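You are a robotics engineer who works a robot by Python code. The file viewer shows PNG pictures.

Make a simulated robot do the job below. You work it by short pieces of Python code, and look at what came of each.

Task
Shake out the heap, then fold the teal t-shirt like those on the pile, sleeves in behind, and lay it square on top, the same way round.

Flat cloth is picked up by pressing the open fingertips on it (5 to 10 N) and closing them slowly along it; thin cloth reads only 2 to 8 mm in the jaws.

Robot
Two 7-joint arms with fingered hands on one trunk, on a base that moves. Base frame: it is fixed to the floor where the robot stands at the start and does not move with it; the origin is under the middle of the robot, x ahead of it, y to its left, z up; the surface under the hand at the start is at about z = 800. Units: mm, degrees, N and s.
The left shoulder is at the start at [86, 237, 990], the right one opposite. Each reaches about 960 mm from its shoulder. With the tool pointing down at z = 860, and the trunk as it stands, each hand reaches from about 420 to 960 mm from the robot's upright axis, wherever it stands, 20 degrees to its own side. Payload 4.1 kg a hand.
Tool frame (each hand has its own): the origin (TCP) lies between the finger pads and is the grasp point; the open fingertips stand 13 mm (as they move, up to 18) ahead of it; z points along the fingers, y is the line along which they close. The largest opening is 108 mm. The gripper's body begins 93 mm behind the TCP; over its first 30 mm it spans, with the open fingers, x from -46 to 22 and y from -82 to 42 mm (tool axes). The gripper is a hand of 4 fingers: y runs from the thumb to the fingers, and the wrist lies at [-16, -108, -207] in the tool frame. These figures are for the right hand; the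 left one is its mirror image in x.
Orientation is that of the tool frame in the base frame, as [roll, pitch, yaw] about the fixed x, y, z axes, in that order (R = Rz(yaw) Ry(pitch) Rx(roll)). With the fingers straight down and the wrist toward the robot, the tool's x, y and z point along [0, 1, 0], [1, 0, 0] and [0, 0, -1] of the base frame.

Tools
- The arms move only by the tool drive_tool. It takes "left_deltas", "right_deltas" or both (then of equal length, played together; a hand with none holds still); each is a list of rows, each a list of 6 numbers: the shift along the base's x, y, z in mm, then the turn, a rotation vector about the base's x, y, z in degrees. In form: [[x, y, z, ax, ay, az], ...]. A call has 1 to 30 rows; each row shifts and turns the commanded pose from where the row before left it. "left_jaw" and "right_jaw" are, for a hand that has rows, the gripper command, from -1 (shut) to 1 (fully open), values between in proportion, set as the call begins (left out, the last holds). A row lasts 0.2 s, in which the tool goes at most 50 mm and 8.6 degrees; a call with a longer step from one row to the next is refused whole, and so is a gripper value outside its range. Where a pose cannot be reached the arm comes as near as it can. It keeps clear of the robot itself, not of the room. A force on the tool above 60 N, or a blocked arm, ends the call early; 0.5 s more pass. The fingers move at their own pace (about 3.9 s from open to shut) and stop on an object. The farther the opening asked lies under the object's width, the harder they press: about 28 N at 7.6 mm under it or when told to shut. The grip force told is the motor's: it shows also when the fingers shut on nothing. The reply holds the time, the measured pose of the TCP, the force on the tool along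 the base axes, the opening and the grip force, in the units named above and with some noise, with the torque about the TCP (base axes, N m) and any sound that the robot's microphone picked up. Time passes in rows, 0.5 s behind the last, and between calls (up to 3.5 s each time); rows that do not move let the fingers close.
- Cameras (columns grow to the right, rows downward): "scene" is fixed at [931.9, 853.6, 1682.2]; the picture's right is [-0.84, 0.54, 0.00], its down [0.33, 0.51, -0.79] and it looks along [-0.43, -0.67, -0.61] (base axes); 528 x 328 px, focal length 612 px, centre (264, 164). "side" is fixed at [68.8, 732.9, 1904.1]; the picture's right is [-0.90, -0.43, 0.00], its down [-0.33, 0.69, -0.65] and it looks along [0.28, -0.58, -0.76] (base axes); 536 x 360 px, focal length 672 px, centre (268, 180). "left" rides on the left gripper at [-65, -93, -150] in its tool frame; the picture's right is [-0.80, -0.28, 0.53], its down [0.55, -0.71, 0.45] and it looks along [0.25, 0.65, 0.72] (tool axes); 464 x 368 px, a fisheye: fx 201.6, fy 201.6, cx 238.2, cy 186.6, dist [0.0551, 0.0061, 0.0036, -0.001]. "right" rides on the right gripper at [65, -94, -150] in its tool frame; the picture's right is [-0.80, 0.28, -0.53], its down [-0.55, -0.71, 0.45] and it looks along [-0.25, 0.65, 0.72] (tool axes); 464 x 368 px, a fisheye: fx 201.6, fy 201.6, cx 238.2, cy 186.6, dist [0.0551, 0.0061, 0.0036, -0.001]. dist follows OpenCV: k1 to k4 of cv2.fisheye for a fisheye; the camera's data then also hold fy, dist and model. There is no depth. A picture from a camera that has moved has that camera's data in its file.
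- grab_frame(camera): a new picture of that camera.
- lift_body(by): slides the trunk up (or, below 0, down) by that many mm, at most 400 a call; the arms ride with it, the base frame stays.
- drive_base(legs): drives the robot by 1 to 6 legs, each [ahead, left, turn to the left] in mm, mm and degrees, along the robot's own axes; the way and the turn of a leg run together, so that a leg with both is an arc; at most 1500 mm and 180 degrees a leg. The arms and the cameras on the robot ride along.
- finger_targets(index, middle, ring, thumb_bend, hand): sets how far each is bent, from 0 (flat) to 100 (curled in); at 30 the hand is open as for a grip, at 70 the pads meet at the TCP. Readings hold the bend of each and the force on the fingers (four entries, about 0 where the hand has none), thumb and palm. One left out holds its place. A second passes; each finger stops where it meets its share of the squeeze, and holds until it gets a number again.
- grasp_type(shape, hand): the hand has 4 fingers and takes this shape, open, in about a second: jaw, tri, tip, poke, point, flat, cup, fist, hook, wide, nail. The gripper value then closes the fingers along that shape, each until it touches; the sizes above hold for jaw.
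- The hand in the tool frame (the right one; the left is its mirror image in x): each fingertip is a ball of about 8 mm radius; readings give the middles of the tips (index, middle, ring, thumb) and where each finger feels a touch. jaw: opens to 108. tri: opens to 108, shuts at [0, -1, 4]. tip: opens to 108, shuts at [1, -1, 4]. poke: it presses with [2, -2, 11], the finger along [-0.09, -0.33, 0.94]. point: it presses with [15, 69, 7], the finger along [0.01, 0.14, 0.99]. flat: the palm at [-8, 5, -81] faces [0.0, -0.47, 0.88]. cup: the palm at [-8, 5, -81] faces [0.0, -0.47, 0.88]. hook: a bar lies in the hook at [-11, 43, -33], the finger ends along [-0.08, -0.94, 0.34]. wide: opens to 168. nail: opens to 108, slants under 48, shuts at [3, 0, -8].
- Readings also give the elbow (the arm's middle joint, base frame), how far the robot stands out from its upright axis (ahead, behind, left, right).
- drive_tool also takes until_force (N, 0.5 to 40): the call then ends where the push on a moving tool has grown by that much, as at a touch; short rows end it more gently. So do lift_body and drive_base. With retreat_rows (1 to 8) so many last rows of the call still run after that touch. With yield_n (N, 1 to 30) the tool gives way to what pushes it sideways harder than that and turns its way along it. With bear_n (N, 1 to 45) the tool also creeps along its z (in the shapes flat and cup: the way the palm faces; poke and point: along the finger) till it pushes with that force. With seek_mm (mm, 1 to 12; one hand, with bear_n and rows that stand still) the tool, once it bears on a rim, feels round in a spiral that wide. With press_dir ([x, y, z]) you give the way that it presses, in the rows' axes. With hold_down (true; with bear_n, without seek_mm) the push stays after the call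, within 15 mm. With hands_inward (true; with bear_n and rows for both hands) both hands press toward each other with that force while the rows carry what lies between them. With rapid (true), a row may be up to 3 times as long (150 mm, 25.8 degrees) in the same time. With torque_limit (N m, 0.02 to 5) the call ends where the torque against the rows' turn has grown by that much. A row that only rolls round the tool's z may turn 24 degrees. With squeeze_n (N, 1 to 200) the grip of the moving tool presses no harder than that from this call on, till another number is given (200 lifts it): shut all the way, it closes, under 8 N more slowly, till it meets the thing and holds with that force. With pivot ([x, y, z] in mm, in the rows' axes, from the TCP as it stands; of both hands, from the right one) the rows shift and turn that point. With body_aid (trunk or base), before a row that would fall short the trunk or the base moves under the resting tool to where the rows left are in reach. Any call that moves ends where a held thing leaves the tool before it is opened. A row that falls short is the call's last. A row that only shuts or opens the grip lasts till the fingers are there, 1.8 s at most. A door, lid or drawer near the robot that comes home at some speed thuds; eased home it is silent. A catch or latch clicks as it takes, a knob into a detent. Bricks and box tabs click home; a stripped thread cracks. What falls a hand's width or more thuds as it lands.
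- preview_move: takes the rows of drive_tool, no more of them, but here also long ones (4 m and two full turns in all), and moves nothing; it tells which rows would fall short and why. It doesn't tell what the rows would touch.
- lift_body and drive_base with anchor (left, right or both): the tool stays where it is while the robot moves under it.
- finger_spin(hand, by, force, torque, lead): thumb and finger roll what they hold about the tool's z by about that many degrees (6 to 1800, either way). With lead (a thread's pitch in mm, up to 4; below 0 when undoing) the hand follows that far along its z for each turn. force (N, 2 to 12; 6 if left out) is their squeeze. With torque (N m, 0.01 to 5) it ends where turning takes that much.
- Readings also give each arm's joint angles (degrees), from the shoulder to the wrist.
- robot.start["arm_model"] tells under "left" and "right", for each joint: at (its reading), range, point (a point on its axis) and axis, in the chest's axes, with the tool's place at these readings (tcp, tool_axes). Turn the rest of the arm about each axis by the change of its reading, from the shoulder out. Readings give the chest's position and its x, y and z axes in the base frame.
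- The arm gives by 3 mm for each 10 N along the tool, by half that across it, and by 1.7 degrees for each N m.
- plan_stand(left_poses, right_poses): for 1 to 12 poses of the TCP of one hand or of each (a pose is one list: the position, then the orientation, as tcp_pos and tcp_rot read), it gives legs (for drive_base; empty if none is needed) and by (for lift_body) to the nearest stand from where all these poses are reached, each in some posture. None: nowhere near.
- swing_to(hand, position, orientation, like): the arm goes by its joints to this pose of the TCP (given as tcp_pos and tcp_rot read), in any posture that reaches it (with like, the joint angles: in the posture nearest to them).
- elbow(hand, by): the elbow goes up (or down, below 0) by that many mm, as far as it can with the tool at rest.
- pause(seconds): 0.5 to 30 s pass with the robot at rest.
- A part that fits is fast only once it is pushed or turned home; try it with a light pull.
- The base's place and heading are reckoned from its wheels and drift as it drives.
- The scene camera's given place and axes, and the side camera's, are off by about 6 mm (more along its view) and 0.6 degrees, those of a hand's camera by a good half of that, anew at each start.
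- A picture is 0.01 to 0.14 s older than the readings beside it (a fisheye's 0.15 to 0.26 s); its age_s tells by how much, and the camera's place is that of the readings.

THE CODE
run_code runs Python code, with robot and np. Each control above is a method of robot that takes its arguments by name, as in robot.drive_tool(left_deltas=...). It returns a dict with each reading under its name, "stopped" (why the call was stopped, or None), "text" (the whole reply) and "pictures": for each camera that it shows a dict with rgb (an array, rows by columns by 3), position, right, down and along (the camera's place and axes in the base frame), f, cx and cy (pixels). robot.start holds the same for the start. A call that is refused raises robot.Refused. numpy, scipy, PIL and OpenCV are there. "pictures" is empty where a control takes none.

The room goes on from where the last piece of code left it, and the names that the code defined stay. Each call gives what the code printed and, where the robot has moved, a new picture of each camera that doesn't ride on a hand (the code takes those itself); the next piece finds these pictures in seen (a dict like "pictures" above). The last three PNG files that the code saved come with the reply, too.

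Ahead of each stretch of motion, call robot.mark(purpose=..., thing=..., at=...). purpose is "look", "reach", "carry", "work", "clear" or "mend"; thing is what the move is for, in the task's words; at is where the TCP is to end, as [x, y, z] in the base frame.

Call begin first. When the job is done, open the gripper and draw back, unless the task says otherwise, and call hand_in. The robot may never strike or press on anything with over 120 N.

Request:
begin()

```text
The code runs in /workdir/runs/start0.
time: 0.0
left_tcp_pos: [510.5, 441.4, 1069.7]
left_tcp_rot: [-180.0, 0.0, 90.0]
left_force: [0.0, 0.0, 0.0]
left_torque: [0.0, 0.0, 0.0]
left_finger_gap: 107.6
left_grip_force: 0.1
left_shape: jaw
left_bend: [30.0, 30.0, 30.0, 30.0]
left_finger forces: [0.0, 0.0, 0.1, 0.0, 0.1, 0.0]
left_fingertips: [[-9.2, 61.4, 4.5], [10.0, 61.7, 4.1], [28.2, 62.4, -0.7], [6.9, -60.9, 2.2]]
left_joint angles: [47.9, 95.6, -3.8, 119.1, 94.6, -93.7, 41.8]
left_elbow: [166.0, 604.0, 1073.0]
right_tcp_pos: [558.0, -66.1, 1049.2]
right_tcp_rot: [-179.9, 0.1, 90.0]
right_force: [0.0, 0.0, 0.0]
right_torque: [0.0, 0.0, 0.0]
right_finger_gap: 108.0
right_grip_force: 0.1
right_shape: jaw
right_bend: [30.0, 30.0, 30.0, 30.0]
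right_finger forces: [0.0, 0.1, 0.0, 0.0, 0.0, 0.0]
right_fingertips: [[8.7, 61.0, 3.7], [-10.1, 62.3, 3.9], [-27.7, 61.6, -0.6], [-6.4, -61.2, 2.4]]
right_joint angles: [102.9, 52.6, -54.3, 100.0, -100.2, 101.0, -112.7]
right_elbow: [406.0, -397.0, 1155.0]
trunk travel left (down, up): [-490.0, 450.0]
robot x, y, heading: [1.6, 0.6, -0.0]
stands out: [640.0, 290.0, 680.0, 470.0]
chest position: [3.4, 1.3, 983.0]
chest axes: [[1.0, 0.0, -0.0035], [0.0, 1.0, -0.0013], [0.0035, 0.0013, 1.0]]
at 0 s; pictures: scene, side
```

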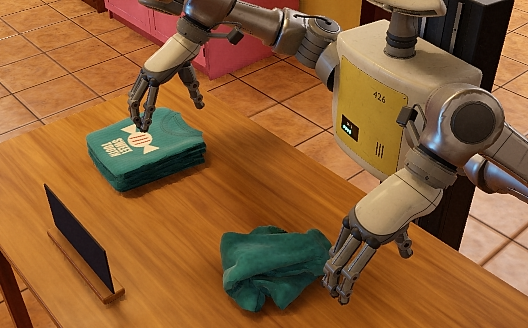

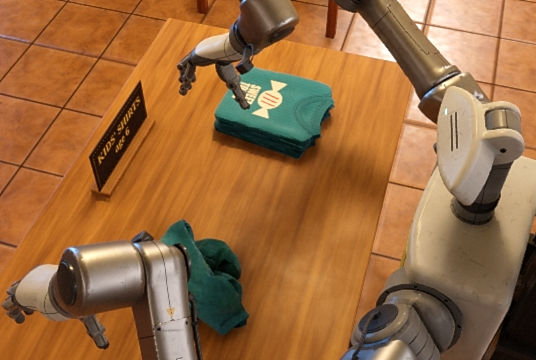

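```python
from PIL import Image
import cv2, json
print(robot.start.keys())
print(robot.start['arm_model'])
P={}
for c in ['scene','side','left','right']:
    r=robot.grab_frame(camera=c)
    P[c]=r['pictures'][c]
    print(c,{k:v for k,v in P[c].items() if k!='rgb'})
def save(name,rgb,s=3,box=None):
    im=Image.fromarray(np.asarray(rgb).astype(np.uint8))
    if box: im=im.crop(box)
    im=im.resize((int(im.width*s),int(im.height*s)),Image.LANCZOS)
    im.save(name)
save('a.png',P['scene']['rgb'],3)
save('b.png',P['side']['rgb'],3)
save('c.png',np.hstack([P['left']['rgb'],P['right']['rgb']]),2)
```

```text
dict_keys(['stopped', 'text', 'time', 'left_tcp_pos', 'left_tcp_rot', 'left_force', 'left_torque', 'left_finger_gap', 'left_grip_force', 'left_shape', 'left_bend', 'left_finger forces', 'left_fingertips', 'left_joint angles', 'left_elbow', 'right_tcp_pos', 'right_tcp_rot', 'right_force', 'right_torque', 'right_finger_gap', 'right_grip_force', 'right_shape', 'right_bend', 'right_finger forces', 'right_fingertips', 'right_joint angles', 'right_elbow', 'trunk travel left (down, up)', 'robot x, y, heading', 'stands out', 'chest position', 'chest axes', 'pictures', 'arm_model'])
{'left': {'at': [47.93, 95.65, -3.75, 119.12, 94.62, -93.73, 41.83], 'range': [[-66.0, 170.0], [-23.0, 147.0], [-147.0, 147.0], [2.0, 144.0], [-164.0, 164.0], [-115.0, 115.0], [-172.0, 172.0]], 'point': [[66.6, 164.4, 0.8], [82.7, 235.8, 7.8], [99.7, 347.9, 26.5], [161.9, 602.4, 91.3], [235.2, 555.4, 158.9], [393.5, 454.3, 298.0], [426.9, 454.4, 254.3]], 'axis': [[0.001, -0.9549, -0.2968], [0.6675, -0.2203, 0.7113], [-0.148, -0.9754, -0.1633], [0.6845, 0.0181, -0.7288], [-0.5516, 0.6666, -0.5015], [-0.5302, -0.7443, -0.4061], [-0.6067, -0.0015, 0.7949]], 'slides': [False, False, False, False, False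, False, False], 'tcp': [503.0, 438.5, 91.7], 'tool_axes': [[0.0001, 1.0, 0.002], [1.0, -0.0001, 0.0062], [0.0062, 0.002, -1.0]]}, 'right': {'at': [102.91, 52.65, -54.31, 99.97, -100.17, 101.04, -112.74], 'range': [[-66.0, 170.0], [-23.0, 147.0], [-147.0, 147.0], [2.0, 144.0], [-164.0, 164.0], [-115.0, 115.0], [-172.0, 172.0]], 'point': [[66.6, -167.0, 0.3], [87.7, -232.7, 25.7], [178.7, -290.3, 65.6], [401.5, -398.3, 173.0], [447.5, -313.8, 226.8], [441.2, -85.4, 276.5], [474.6, -85.4, 232.7]], 'axis': [[-0.001, -0.9557, 0.2943], [0.2267, -0.2868, -0.9308], [0.7927, -0.5009, 0.3475], [-0.5143, -0.2435, 0.8223], [0.1851, 0.9047, 0.3837], [-0.7334, 0.387, -0.5589], [0.6066, 0.0014, -0.795]], 'slides': [False, False, False, False, False, False, False], 'tcp': [550.7, -68.9, 70.2], 'tool_axes': [[-0.0005, 1.0, 0.0014], [1.0, 0.0005, 0.006], [0.006, 0.0014, -1.0]]}}
scene {'position': array([ 931.9,  853.6, 1682.2]), 'right': array([-0.8422,  0.5392,  0.    ]), 'down': array([ 0.328 ,  0.5124, -0.7937]), 'along': array([-0.4279, -0.6684, -0.6084]), 'f': 612.1, 'cx': 264.0, 'cy': 164.0, 'age_s': 0.075}
side {'position': array([  68.8,  732.9, 1904.1]), 'right': array([-0.9015, -0.4329,  0.    ]), 'down': array([-0.3301,  0.6875, -0.6468]), 'along': array([ 0.28  , -0.5831, -0.7626]), 'f': 671.8, 'cx': 268.0, 'cy': 180.0, 'age_s': 0.062}
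left {'position': array([ 416.7,  375.7, 1220. ]), 'right': array([-0.2822, -0.7977, -0.533 ]), 'down': array([-0.7063,  0.5487, -0.4473]), 'along': array([ 0.6492,  0.2502, -0.7183]), 'f': 201.6, 'cx': 238.2, 'cy': 186.6, 'fy': 201.6, 'dist': array([ 0.0551,  0.0061,  0.0036, -0.001 ]), 'model': 'fisheye', 'age_s': 0.219}
right {'position': array([ 4.6410e+02, -4.0000e-01,  1.1997e+03]), 'right': array([ 0.2844, -0.7975,  0.532 ]), 'down': array([-0.7048, -0.5501, -0.4478]), 'along': array([ 0.6499, -0.2476, -0.7186]), 'f': 201.6, 'cx': 238.2, 'cy': 186.6, 'fy': 201.6, 'dist': array([ 0.0551,  0.0061,  0.0036, -0.001 ]), 'model': 'fisheye', 'age_s': 0.17}
at 0 s; pictures: a.png, b.png, c.png
```

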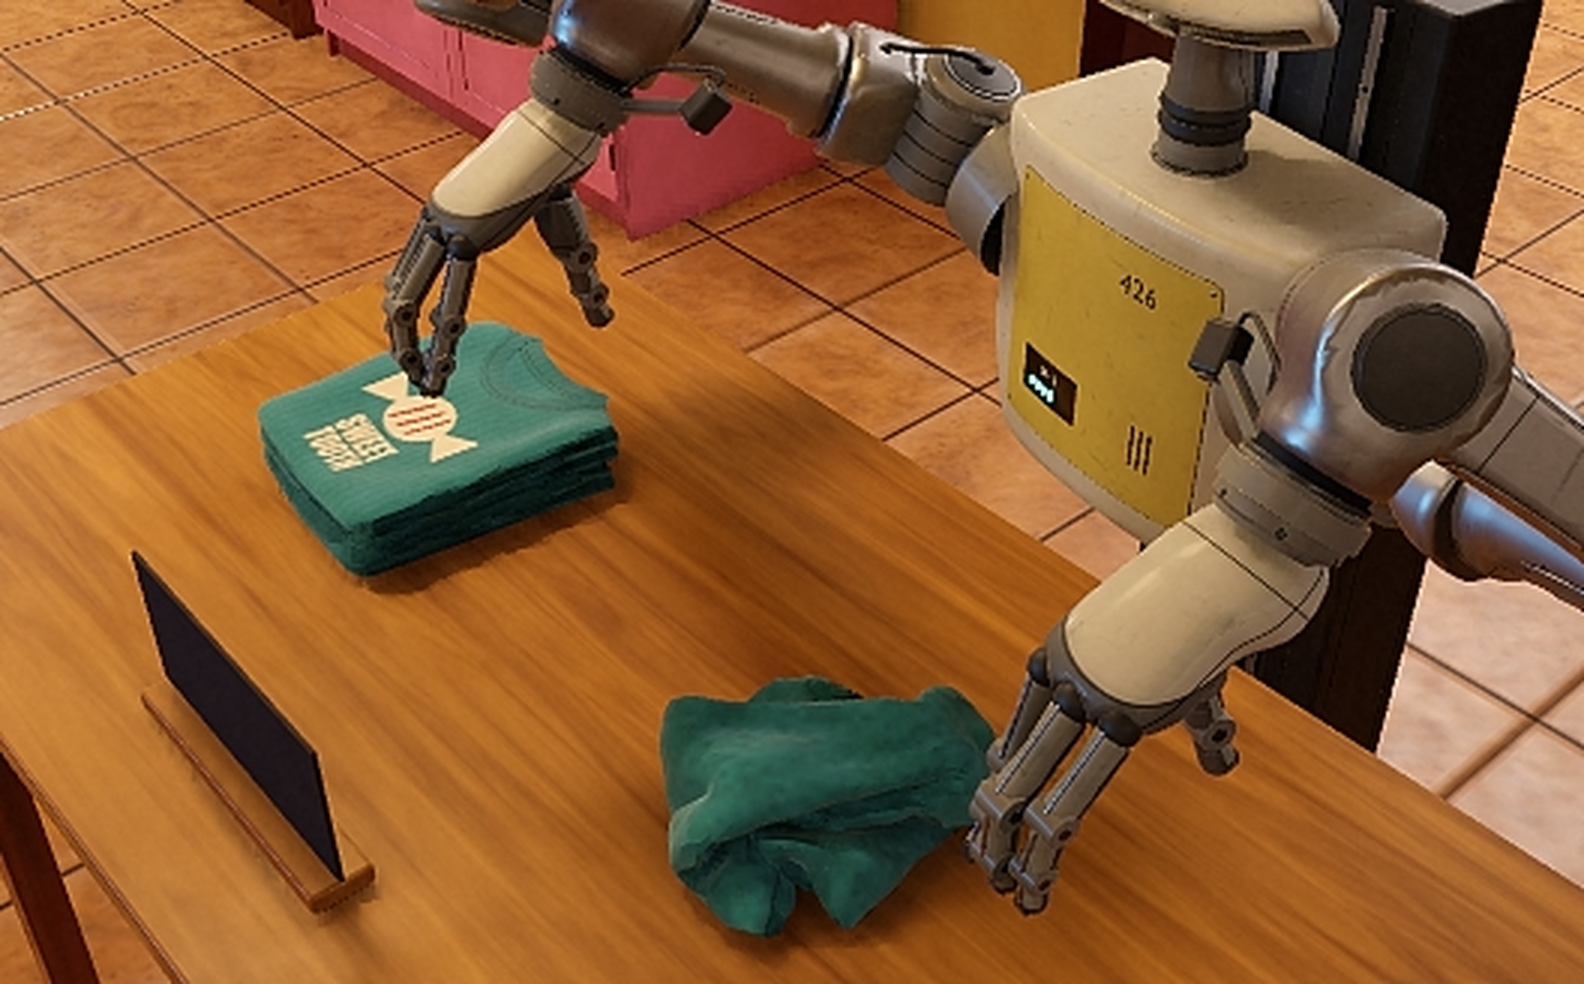

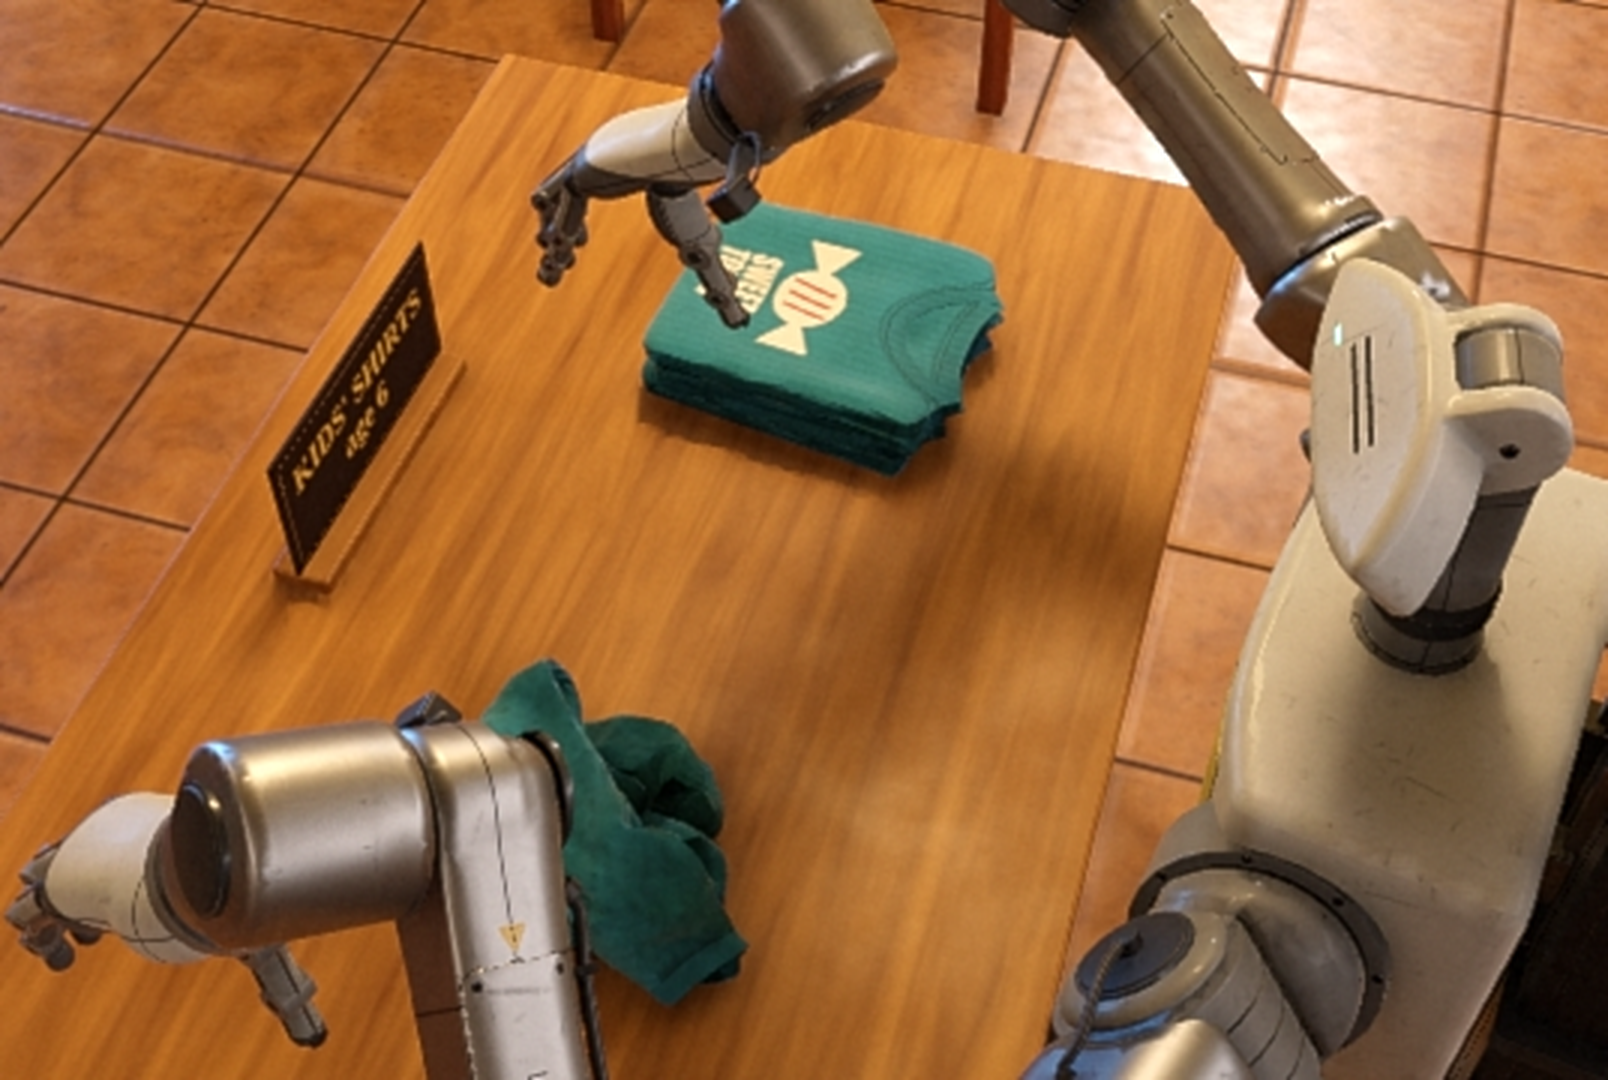

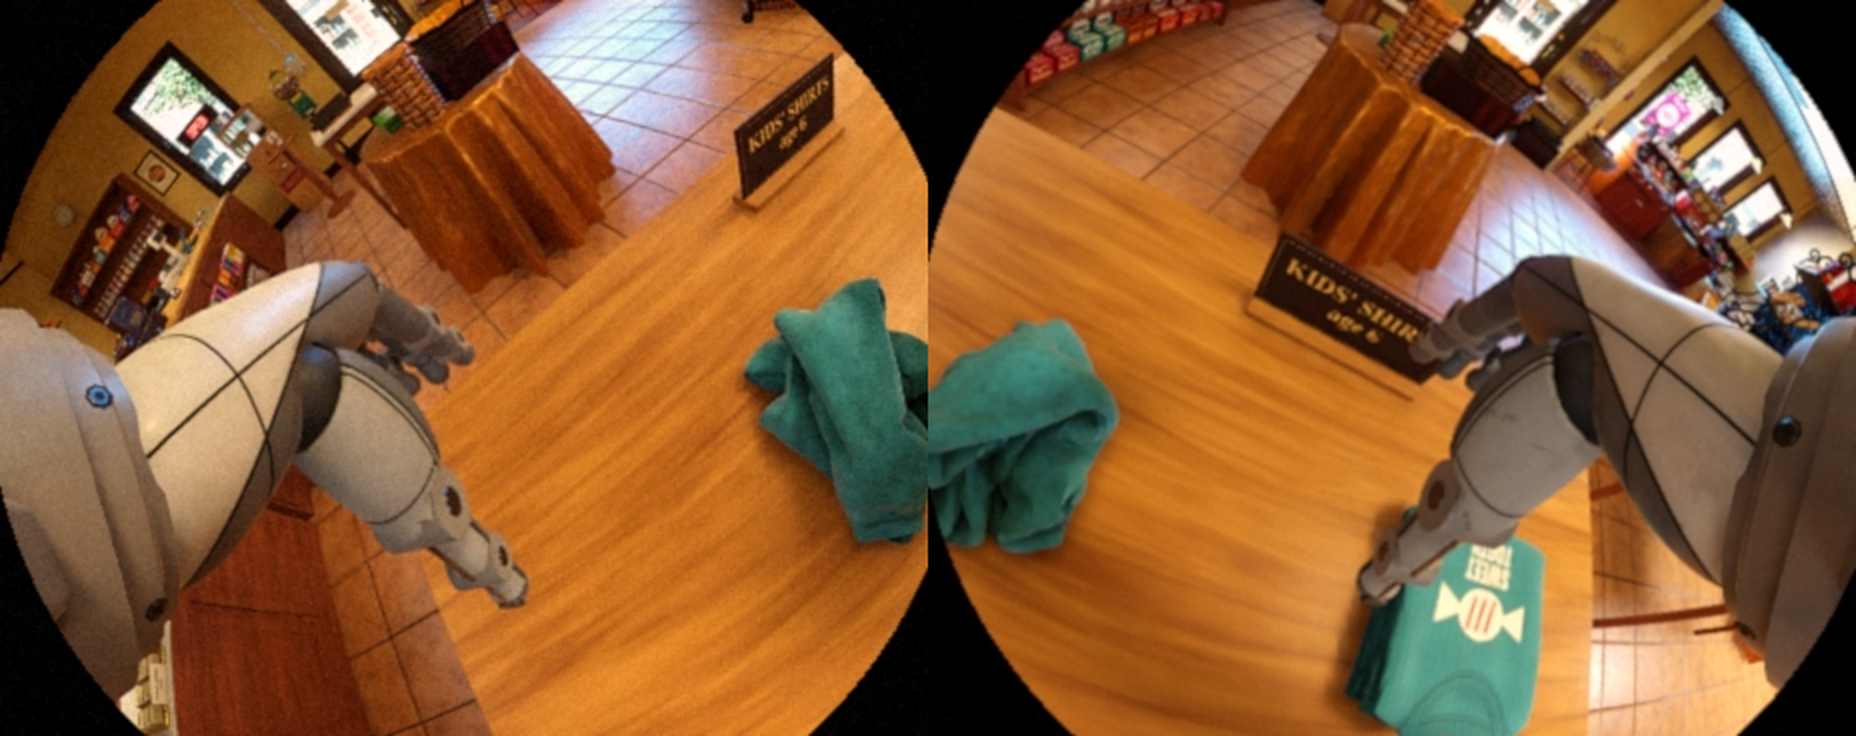

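```python
from PIL import ImageDraw
from scipy.spatial.transform import Rotation as Rot
def proj(p,X):
    X=np.asarray(X,float); d=X-p['position']
    x=d@p['right']; y=d@p['down']; z=d@p['along']
    if p.get('model')=='fisheye':
        r=np.hypot(x,y); th=np.arctan2(r,z); k=p['dist']
        td=th*(1+k[0]*th**2+k[1]*th**4+k[2]*th**6+k[3]*th**8)
        s=td/np.maximum(r,1e-9)
        return np.stack([p['cx']+p['f']*x*s,p['cy']+p['fy']*y*s],-1)
    z=np.where(z<1,1e-3,z)
    return np.stack([p['cx']+p['f']*x/z,p['cy']+p['f']*y/z],-1)
def ray(p,u,v):
    a=(u-p['cx'])/p['f']; b=(v-p['cy'])/p['f']
    if p.get('model')=='fisheye':
        td=np.hypot(a,b); k=p['dist']; th=td
        for _ in range(30): th=td/(1+k[0]*th**2+k[1]*th**4+k[2]*th**6+k[3]*th**8)
        s=np.sin(th)/max(td,1e-9); d=a*s*p['right']+b*s*p['down']+np.cos(th)*p['along']
    else: d=a*p['right']+b*p['down']+p['along']
    return d/np.linalg.norm(d)
def onz(p,u,v,z):
    d=ray(p,u,v); return p['position']+d*(z-p['position'][2])/d[2]
def tri(*obs):
    A=np.zeros((3,3));b=np.zeros(3)
    for p,u,v in obs:
        d=ray(p,u,v); M=np.eye(3)-np.outer(d,d); A+=M; b+=M@p['position']
    X=np.linalg.solve(A,b)
    return X.round(1),[np.round(proj(p,X)-[u,v],1) for p,u,v in obs]
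def top(p,z=800,xr=(150,1000),yr=(-600,700),s=1.0,grid=100):
    # picture up = +x, picture left = +y
    xs=np.arange(xr[1],xr[0],-1/s); ys=np.arange(yr[1],yr[0],-1/s)
    Y,X=np.meshgrid(ys,xs); W=np.stack([X,Y,np.full_like(X,z)],-1)
    uv=proj(p,W).astype(np.float32)
    im=cv2.remap(np.asarray(p['rgb']),uv[...,0]-0.5,uv[...,1]-0.5,cv2.INTER_CUBIC)
    im=Image.fromarray(im); d=ImageDraw.Draw(im,'RGBA')
    if grid:
        for x in range(int(np.ceil(xr[0]/grid)*grid),xr[1],grid):
            d.line([(0,(xr[1]-x)*s),(im.width,(xr[1]-x)*s)],fill=(255,255,255,70)); d.text((2,(xr[1]-x)*s),f'x{x}',fill=(255,255,0,255))
        for y in range(int(np.ceil(yr[0]/grid)*grid),yr[1],grid):
            d.line([((yr[1]-y)*s,0),((yr[1]-y)*s,im.height)],fill=(255,255,255,70)); d.text(((yr[1]-y)*s,2),f'y{y}',fill=(255,255,0,255))
    return np.array(im)
P0=dict(P)
save('a.png',top(P['scene']),1)
save('b.png',top(P['side']),1)
save('c.png',np.hstack([top(P['left'],s=.7),top(P['right'],s=.7)]),1)
# candy centre, tips
print(tri((P['scene'],420/3,415/3),(P['side'],810/3,297/3),(P['right'],1481/2-464,614/2)))
print(tri((P['scene'],478/3,443/3),(P['side'],757/3,340/3)))
print(tri((P['scene'],317/3,912/3),(P['side'],277/3,578/3)))
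print(tri((P['scene'],133/3,551/3),(P['side'],420/3,242/3)))
print(tri((P['scene'],315/3,752/3),(P['side'],270/3,466/3)))
```

```text
(array([ 549.1, -280.9,  868.5]), [array([-1. , -0.7]), array([ 0.6, -1.3]), array([-2.8, -0.1])])
(array([ 543.9, -179.1,  904.4]), [array([-1.2, -1.7]), array([-0.1,  2.1])])
(array([783.9,  92.6, 814.7]), [array([-0.7, -0.8]), array([-0.1,  0.9])])
(array([ 796.2, -142.3,  935.2]), [array([0.1, 0.1]), array([-0. , -0.1])])
(array([763.5,  88. , 935.2]), [array([-0.8, -1. ]), array([-0.1,  1.1])])
at 0 s; pictures: a.png, b.png, c.png
```

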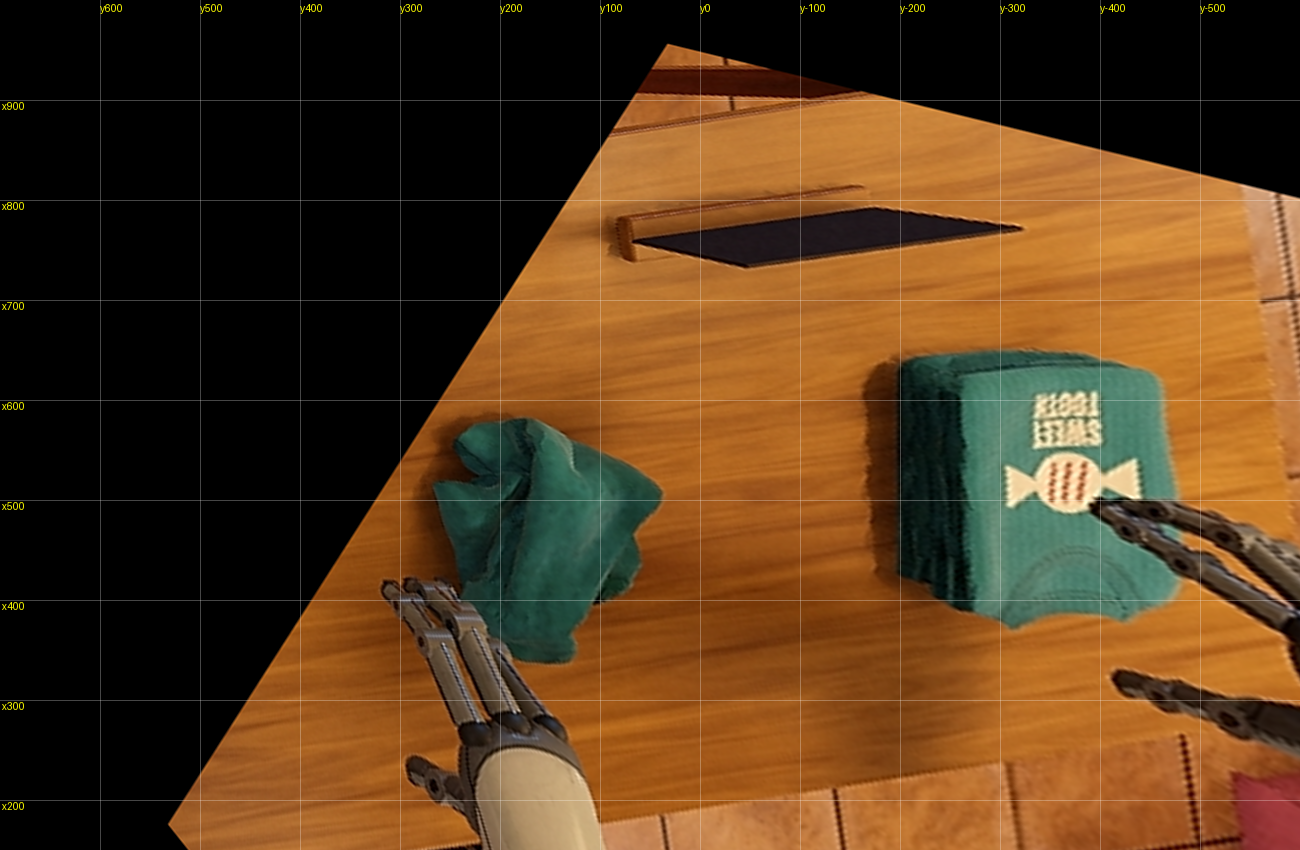

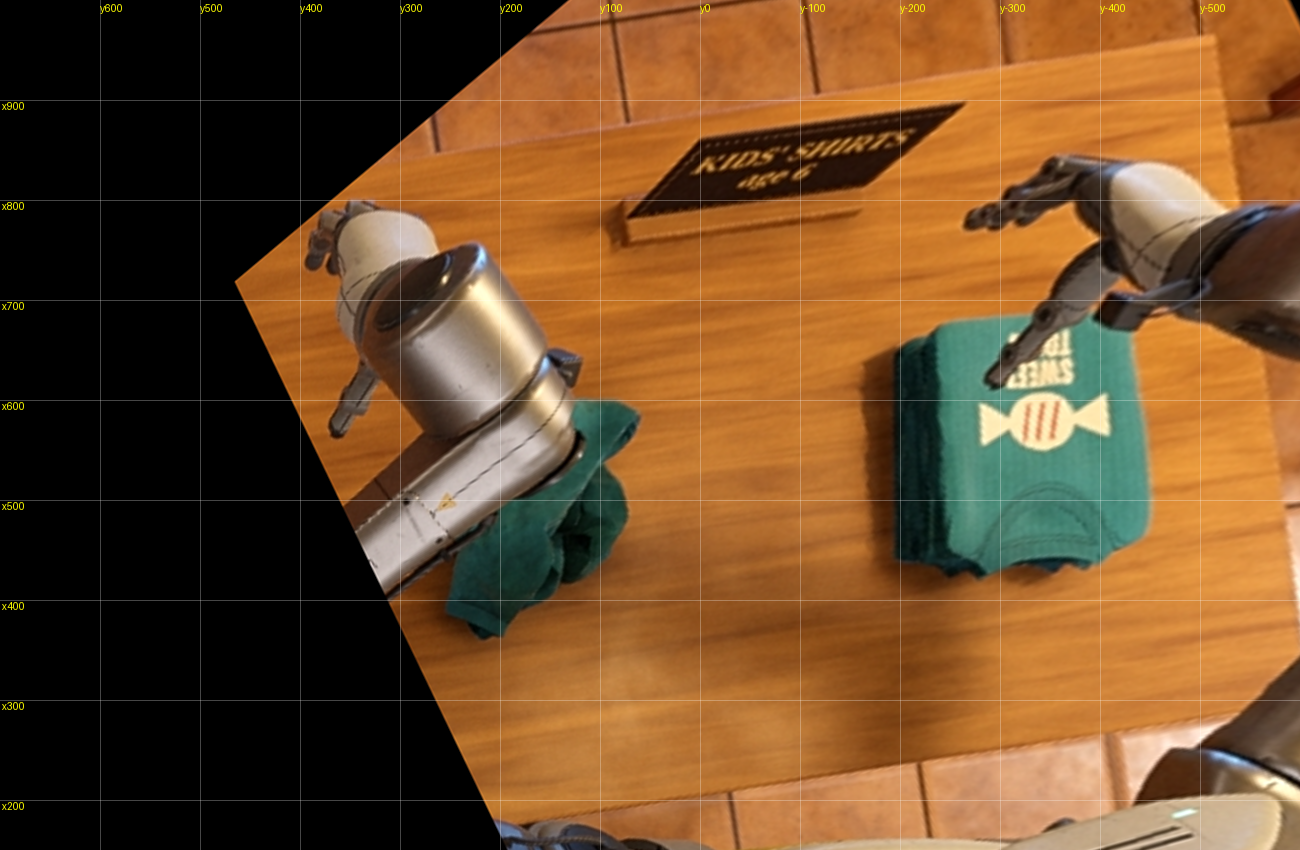

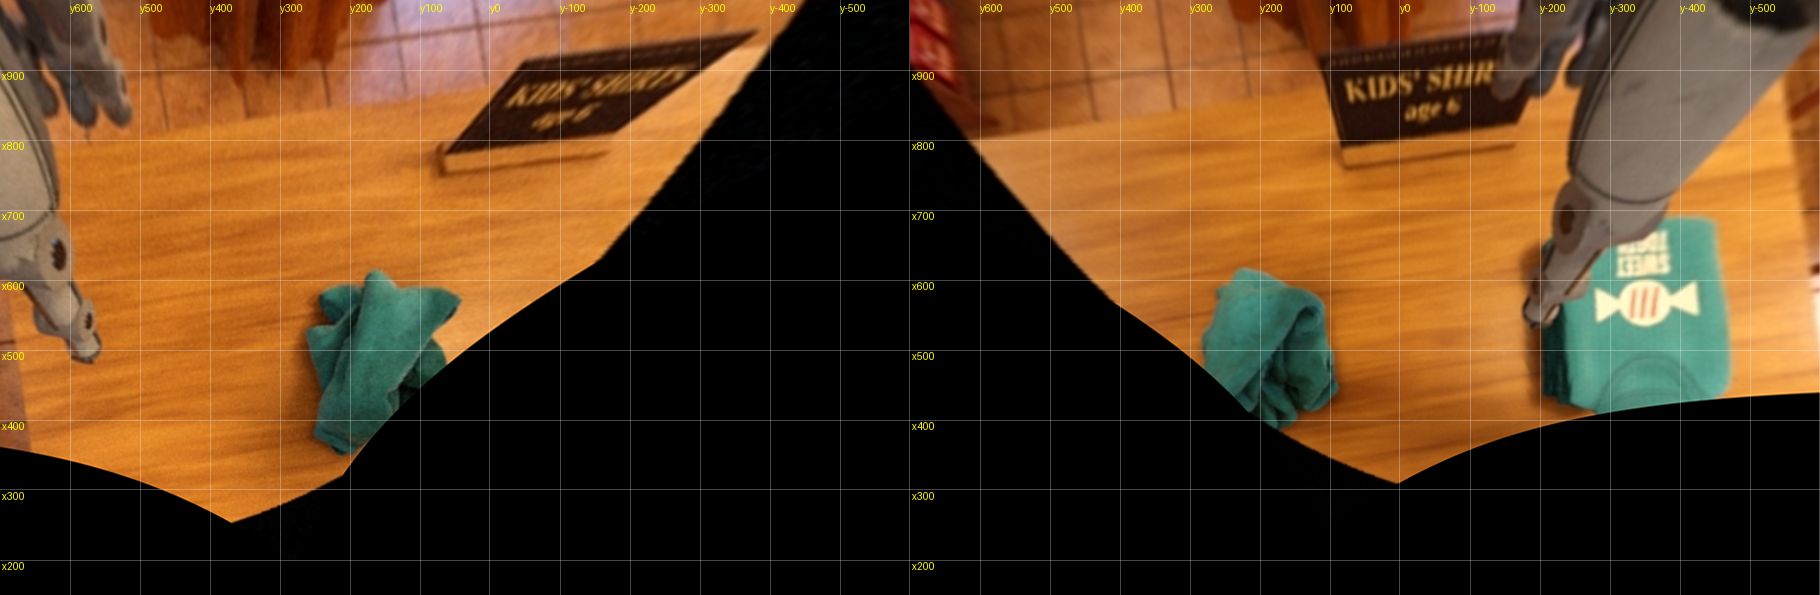

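```python
import time
def grab(c,n=1):
    acc=None
    for i in range(n):
        p=robot.grab_frame(camera=c)['pictures'][c]
        a=np.asarray(p['rgb']).astype(float); acc=a if acc is None else acc+a
    p=dict(p); p['rgb']=(acc/n).clip(0,255).astype(np.uint8); p['rgbf']=acc/n
    return p
t=time.time()
P={c:grab(c,4) for c in ['scene','side','left','right']}
print(time.time()-t)
def crop(p,box,s,gamma=0.7,gain=1.3):
    a=p.get('rgbf',np.asarray(p['rgb']).astype(float))[box[1]:box[3],box[0]:box[2]]
    a=cv2.resize(a.astype(np.float32),None,fx=s,fy=s,interpolation=cv2.INTER_CUBIC).clip(0,255)
    return (((a/255*gain).clip(0,1))**gamma*255).astype(np.uint8)
def hcat(ims):
    h=max(i.shape[0] for i in ims)
    return np.hstack([np.pad(i,((0,h-i.shape[0]),(0,4),(0,0))) for i in ims])
save('a.png',hcat([crop(P['scene'],(210,215,340,320),7),crop(P['side'],(150,210,260,345),6)]),1)
save('b.png',hcat([crop(P['left'],(360,130,464,280),7),crop(P['right'],(0,150,110,290),7)]),1)
save('c.png',hcat([crop(P['scene'],(75,100,215,200),6),crop(P['side'],(205,55,345,165),6)]),1)
```

```text
7.816288471221924
at 0 s; pictures: a.png, b.png, c.png
```

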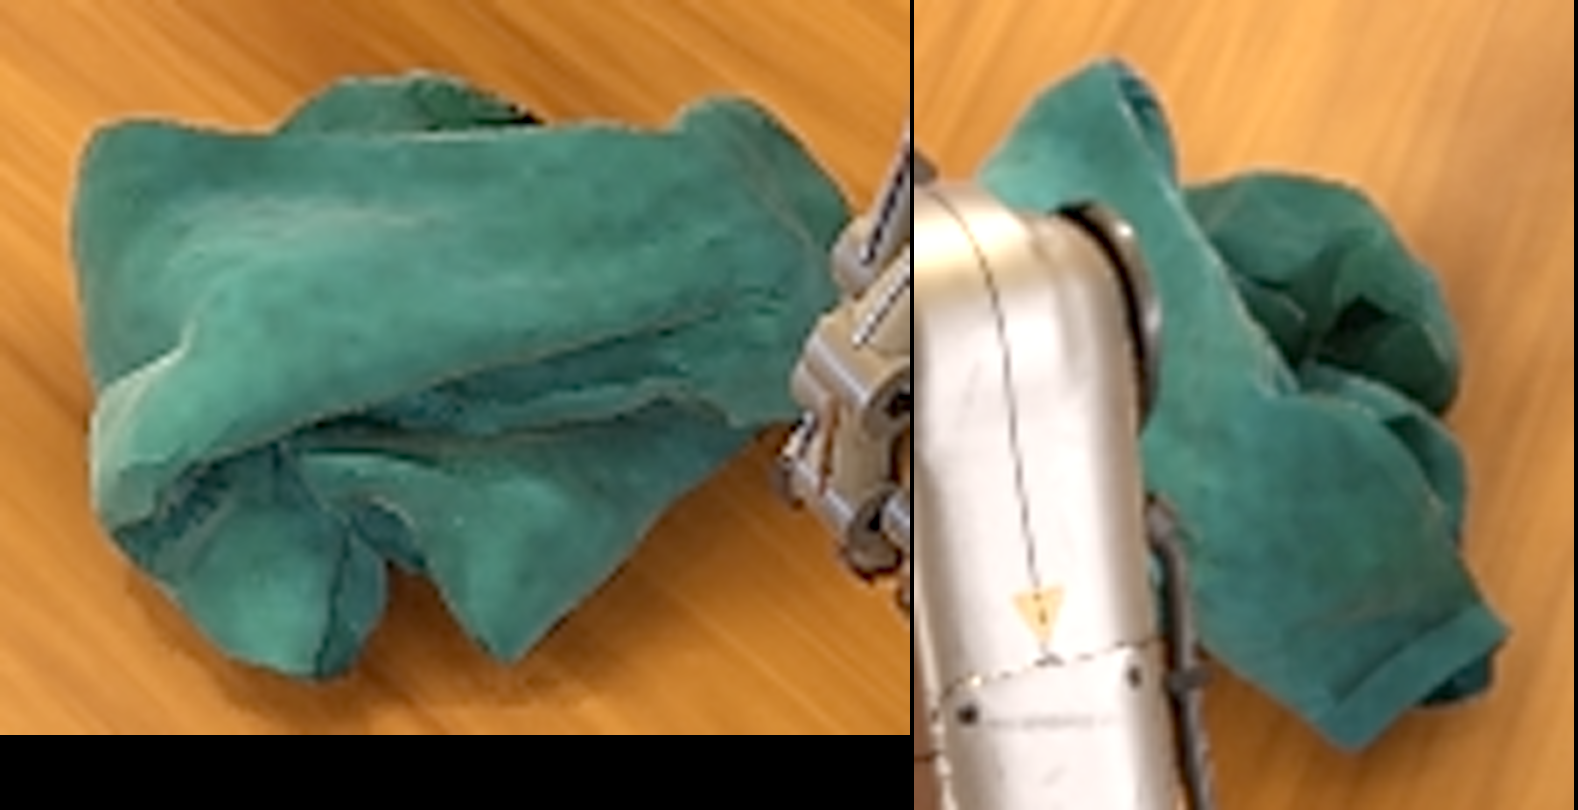

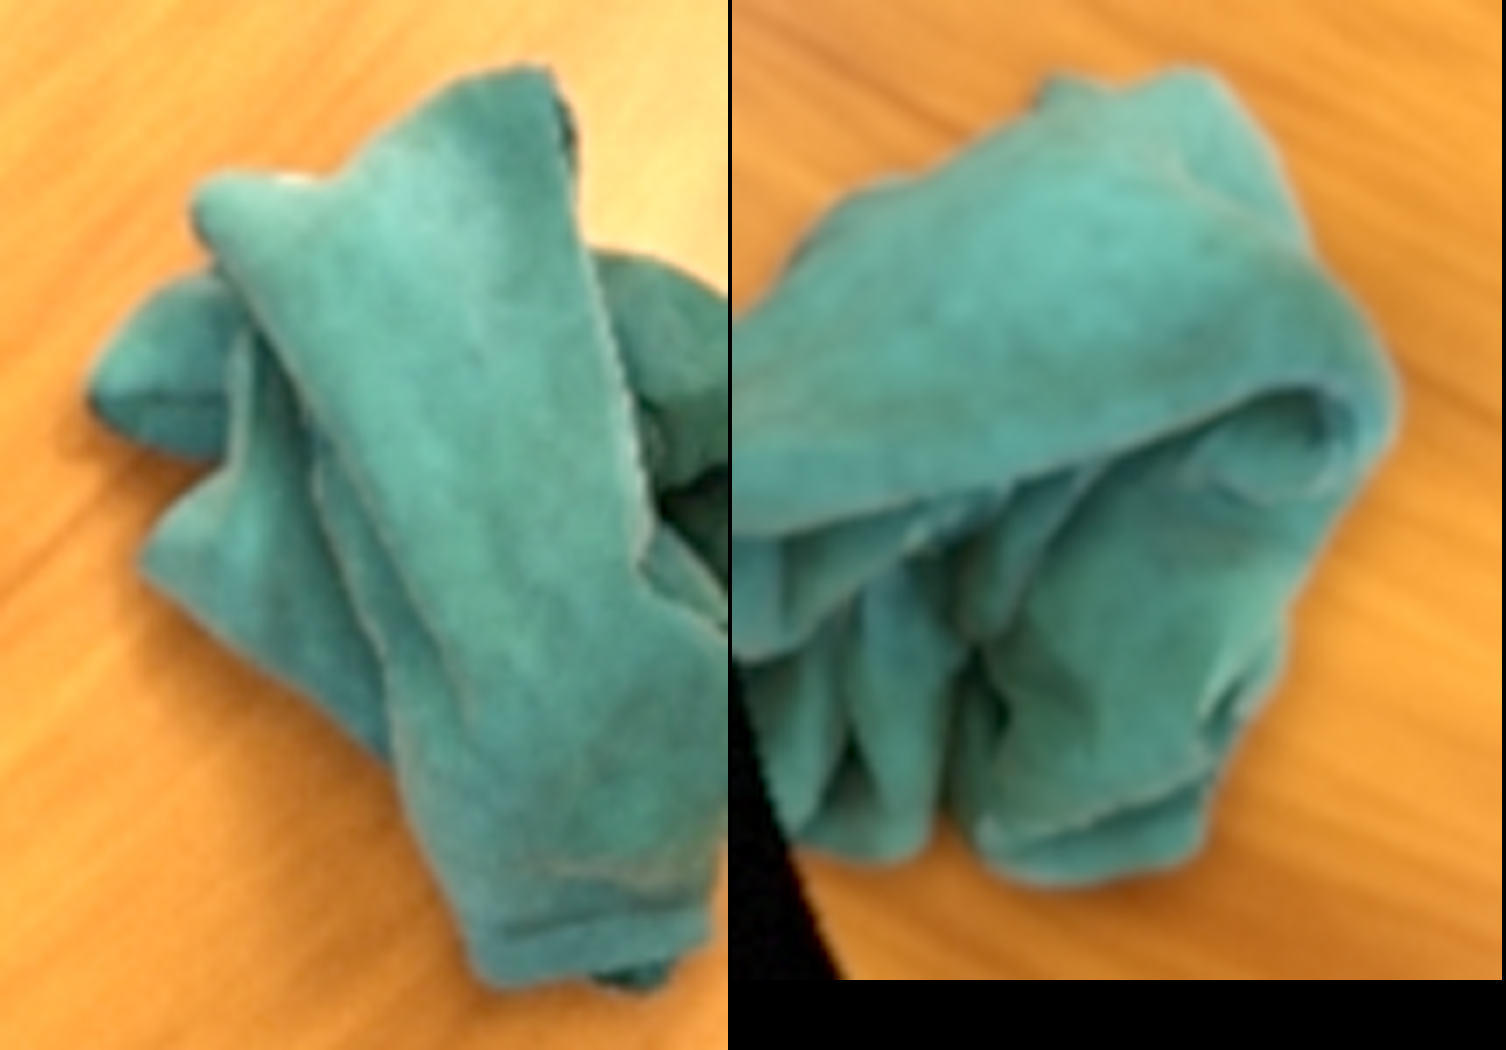

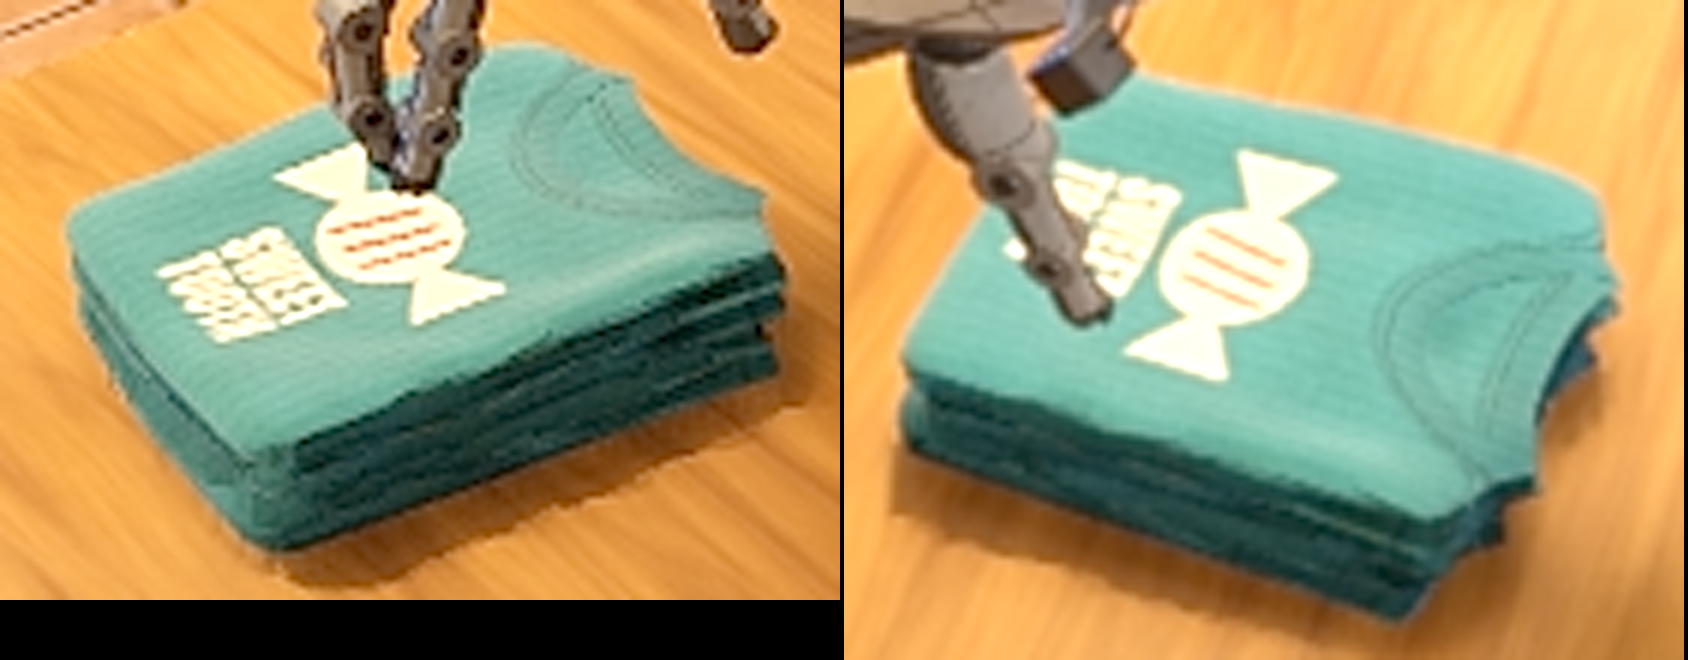

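```python
S=lambda u,v:(P['scene'],210+u/7,215+v/7)
D=lambda u,v:(P['side'],150+(u-914)/6,210+v/6)
L=lambda u,v:(P['left'],360+u/7,130+v/7)
Rr=lambda u,v:(P['right'],(u-732)/7,150+v/7)
print('cuffA',tri(D(1352,748),L(485,985)))
print('cuffB',tri(D(1505,632),L(712,935),S(725,98)))
print('cuffB',tri(D(1505,632),S(725,98)))
print('notch',tri(D(1275,395),L(638,570),S(530,128)))
print('notch',tri(D(1275,395),L(638,570)))
print('far',tri(D(1110,62),L(545,68),S(100,125)))
print('far2',tri(L(195,205),S(100,470)))
print('tipA',tri(L(140,565),S(510,660)))
print('tipB',tri(L(90,400),S(320,678)))
ims=[top(P[c],z=865,xr=(390,700),yr=(-430,-140),s=2,grid=50) for c in ['scene','side','right']]
save('a.png',hcat(ims),1)
ims=[top(P[c],z=850,xr=(320,640),yr=(40,320),s=1.6,grid=50) for c in ['scene','side','left','right']]
save('b.png',hcat(ims),1)
```

```text
cuffA (array([381.7, 261.1, 823.3]), [array([ 0.9, -1. ]), array([-1.4,  0.4])])
cuffB (array([364.5, 196.5, 837.3]), [array([  0.4, -11.1]), array([ 3.7, -8.1]), array([13.6, 10.6])])
cuffB (array([367.4, 187.1, 833.7]), [array([  1.3, -14.8]), array([9.5, 9.7])])
notch (array([442.5, 183.9, 874.2]), [array([ 2.8, -4. ]), array([-1.6, -4.8]), array([5.5, 4.1])])
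notch (array([433.3, 205.4, 902.3]), [array([ 0.5, -1.4]), array([-1.2,  1.2])])
far (array([544.7, 110.1, 881. ]), [array([ 1.4, -0.1]), array([-2.,  0.]), array([-0.1, -0.8])])
far2 (array([590.7, 191. , 844.2]), [array([ 0.4, -0.9]), array([0.8, 0.9])])
tipA (array([521.8, 269.4, 810.7]), [array([-0.9,  1.9]), array([-1.9, -1.3])])
tipB (array([568.5, 252.5, 817.8]), [array([-0.9,  2. ]), array([-1.9, -1.6])])
at 0 s; pictures: a.png, b.png
```

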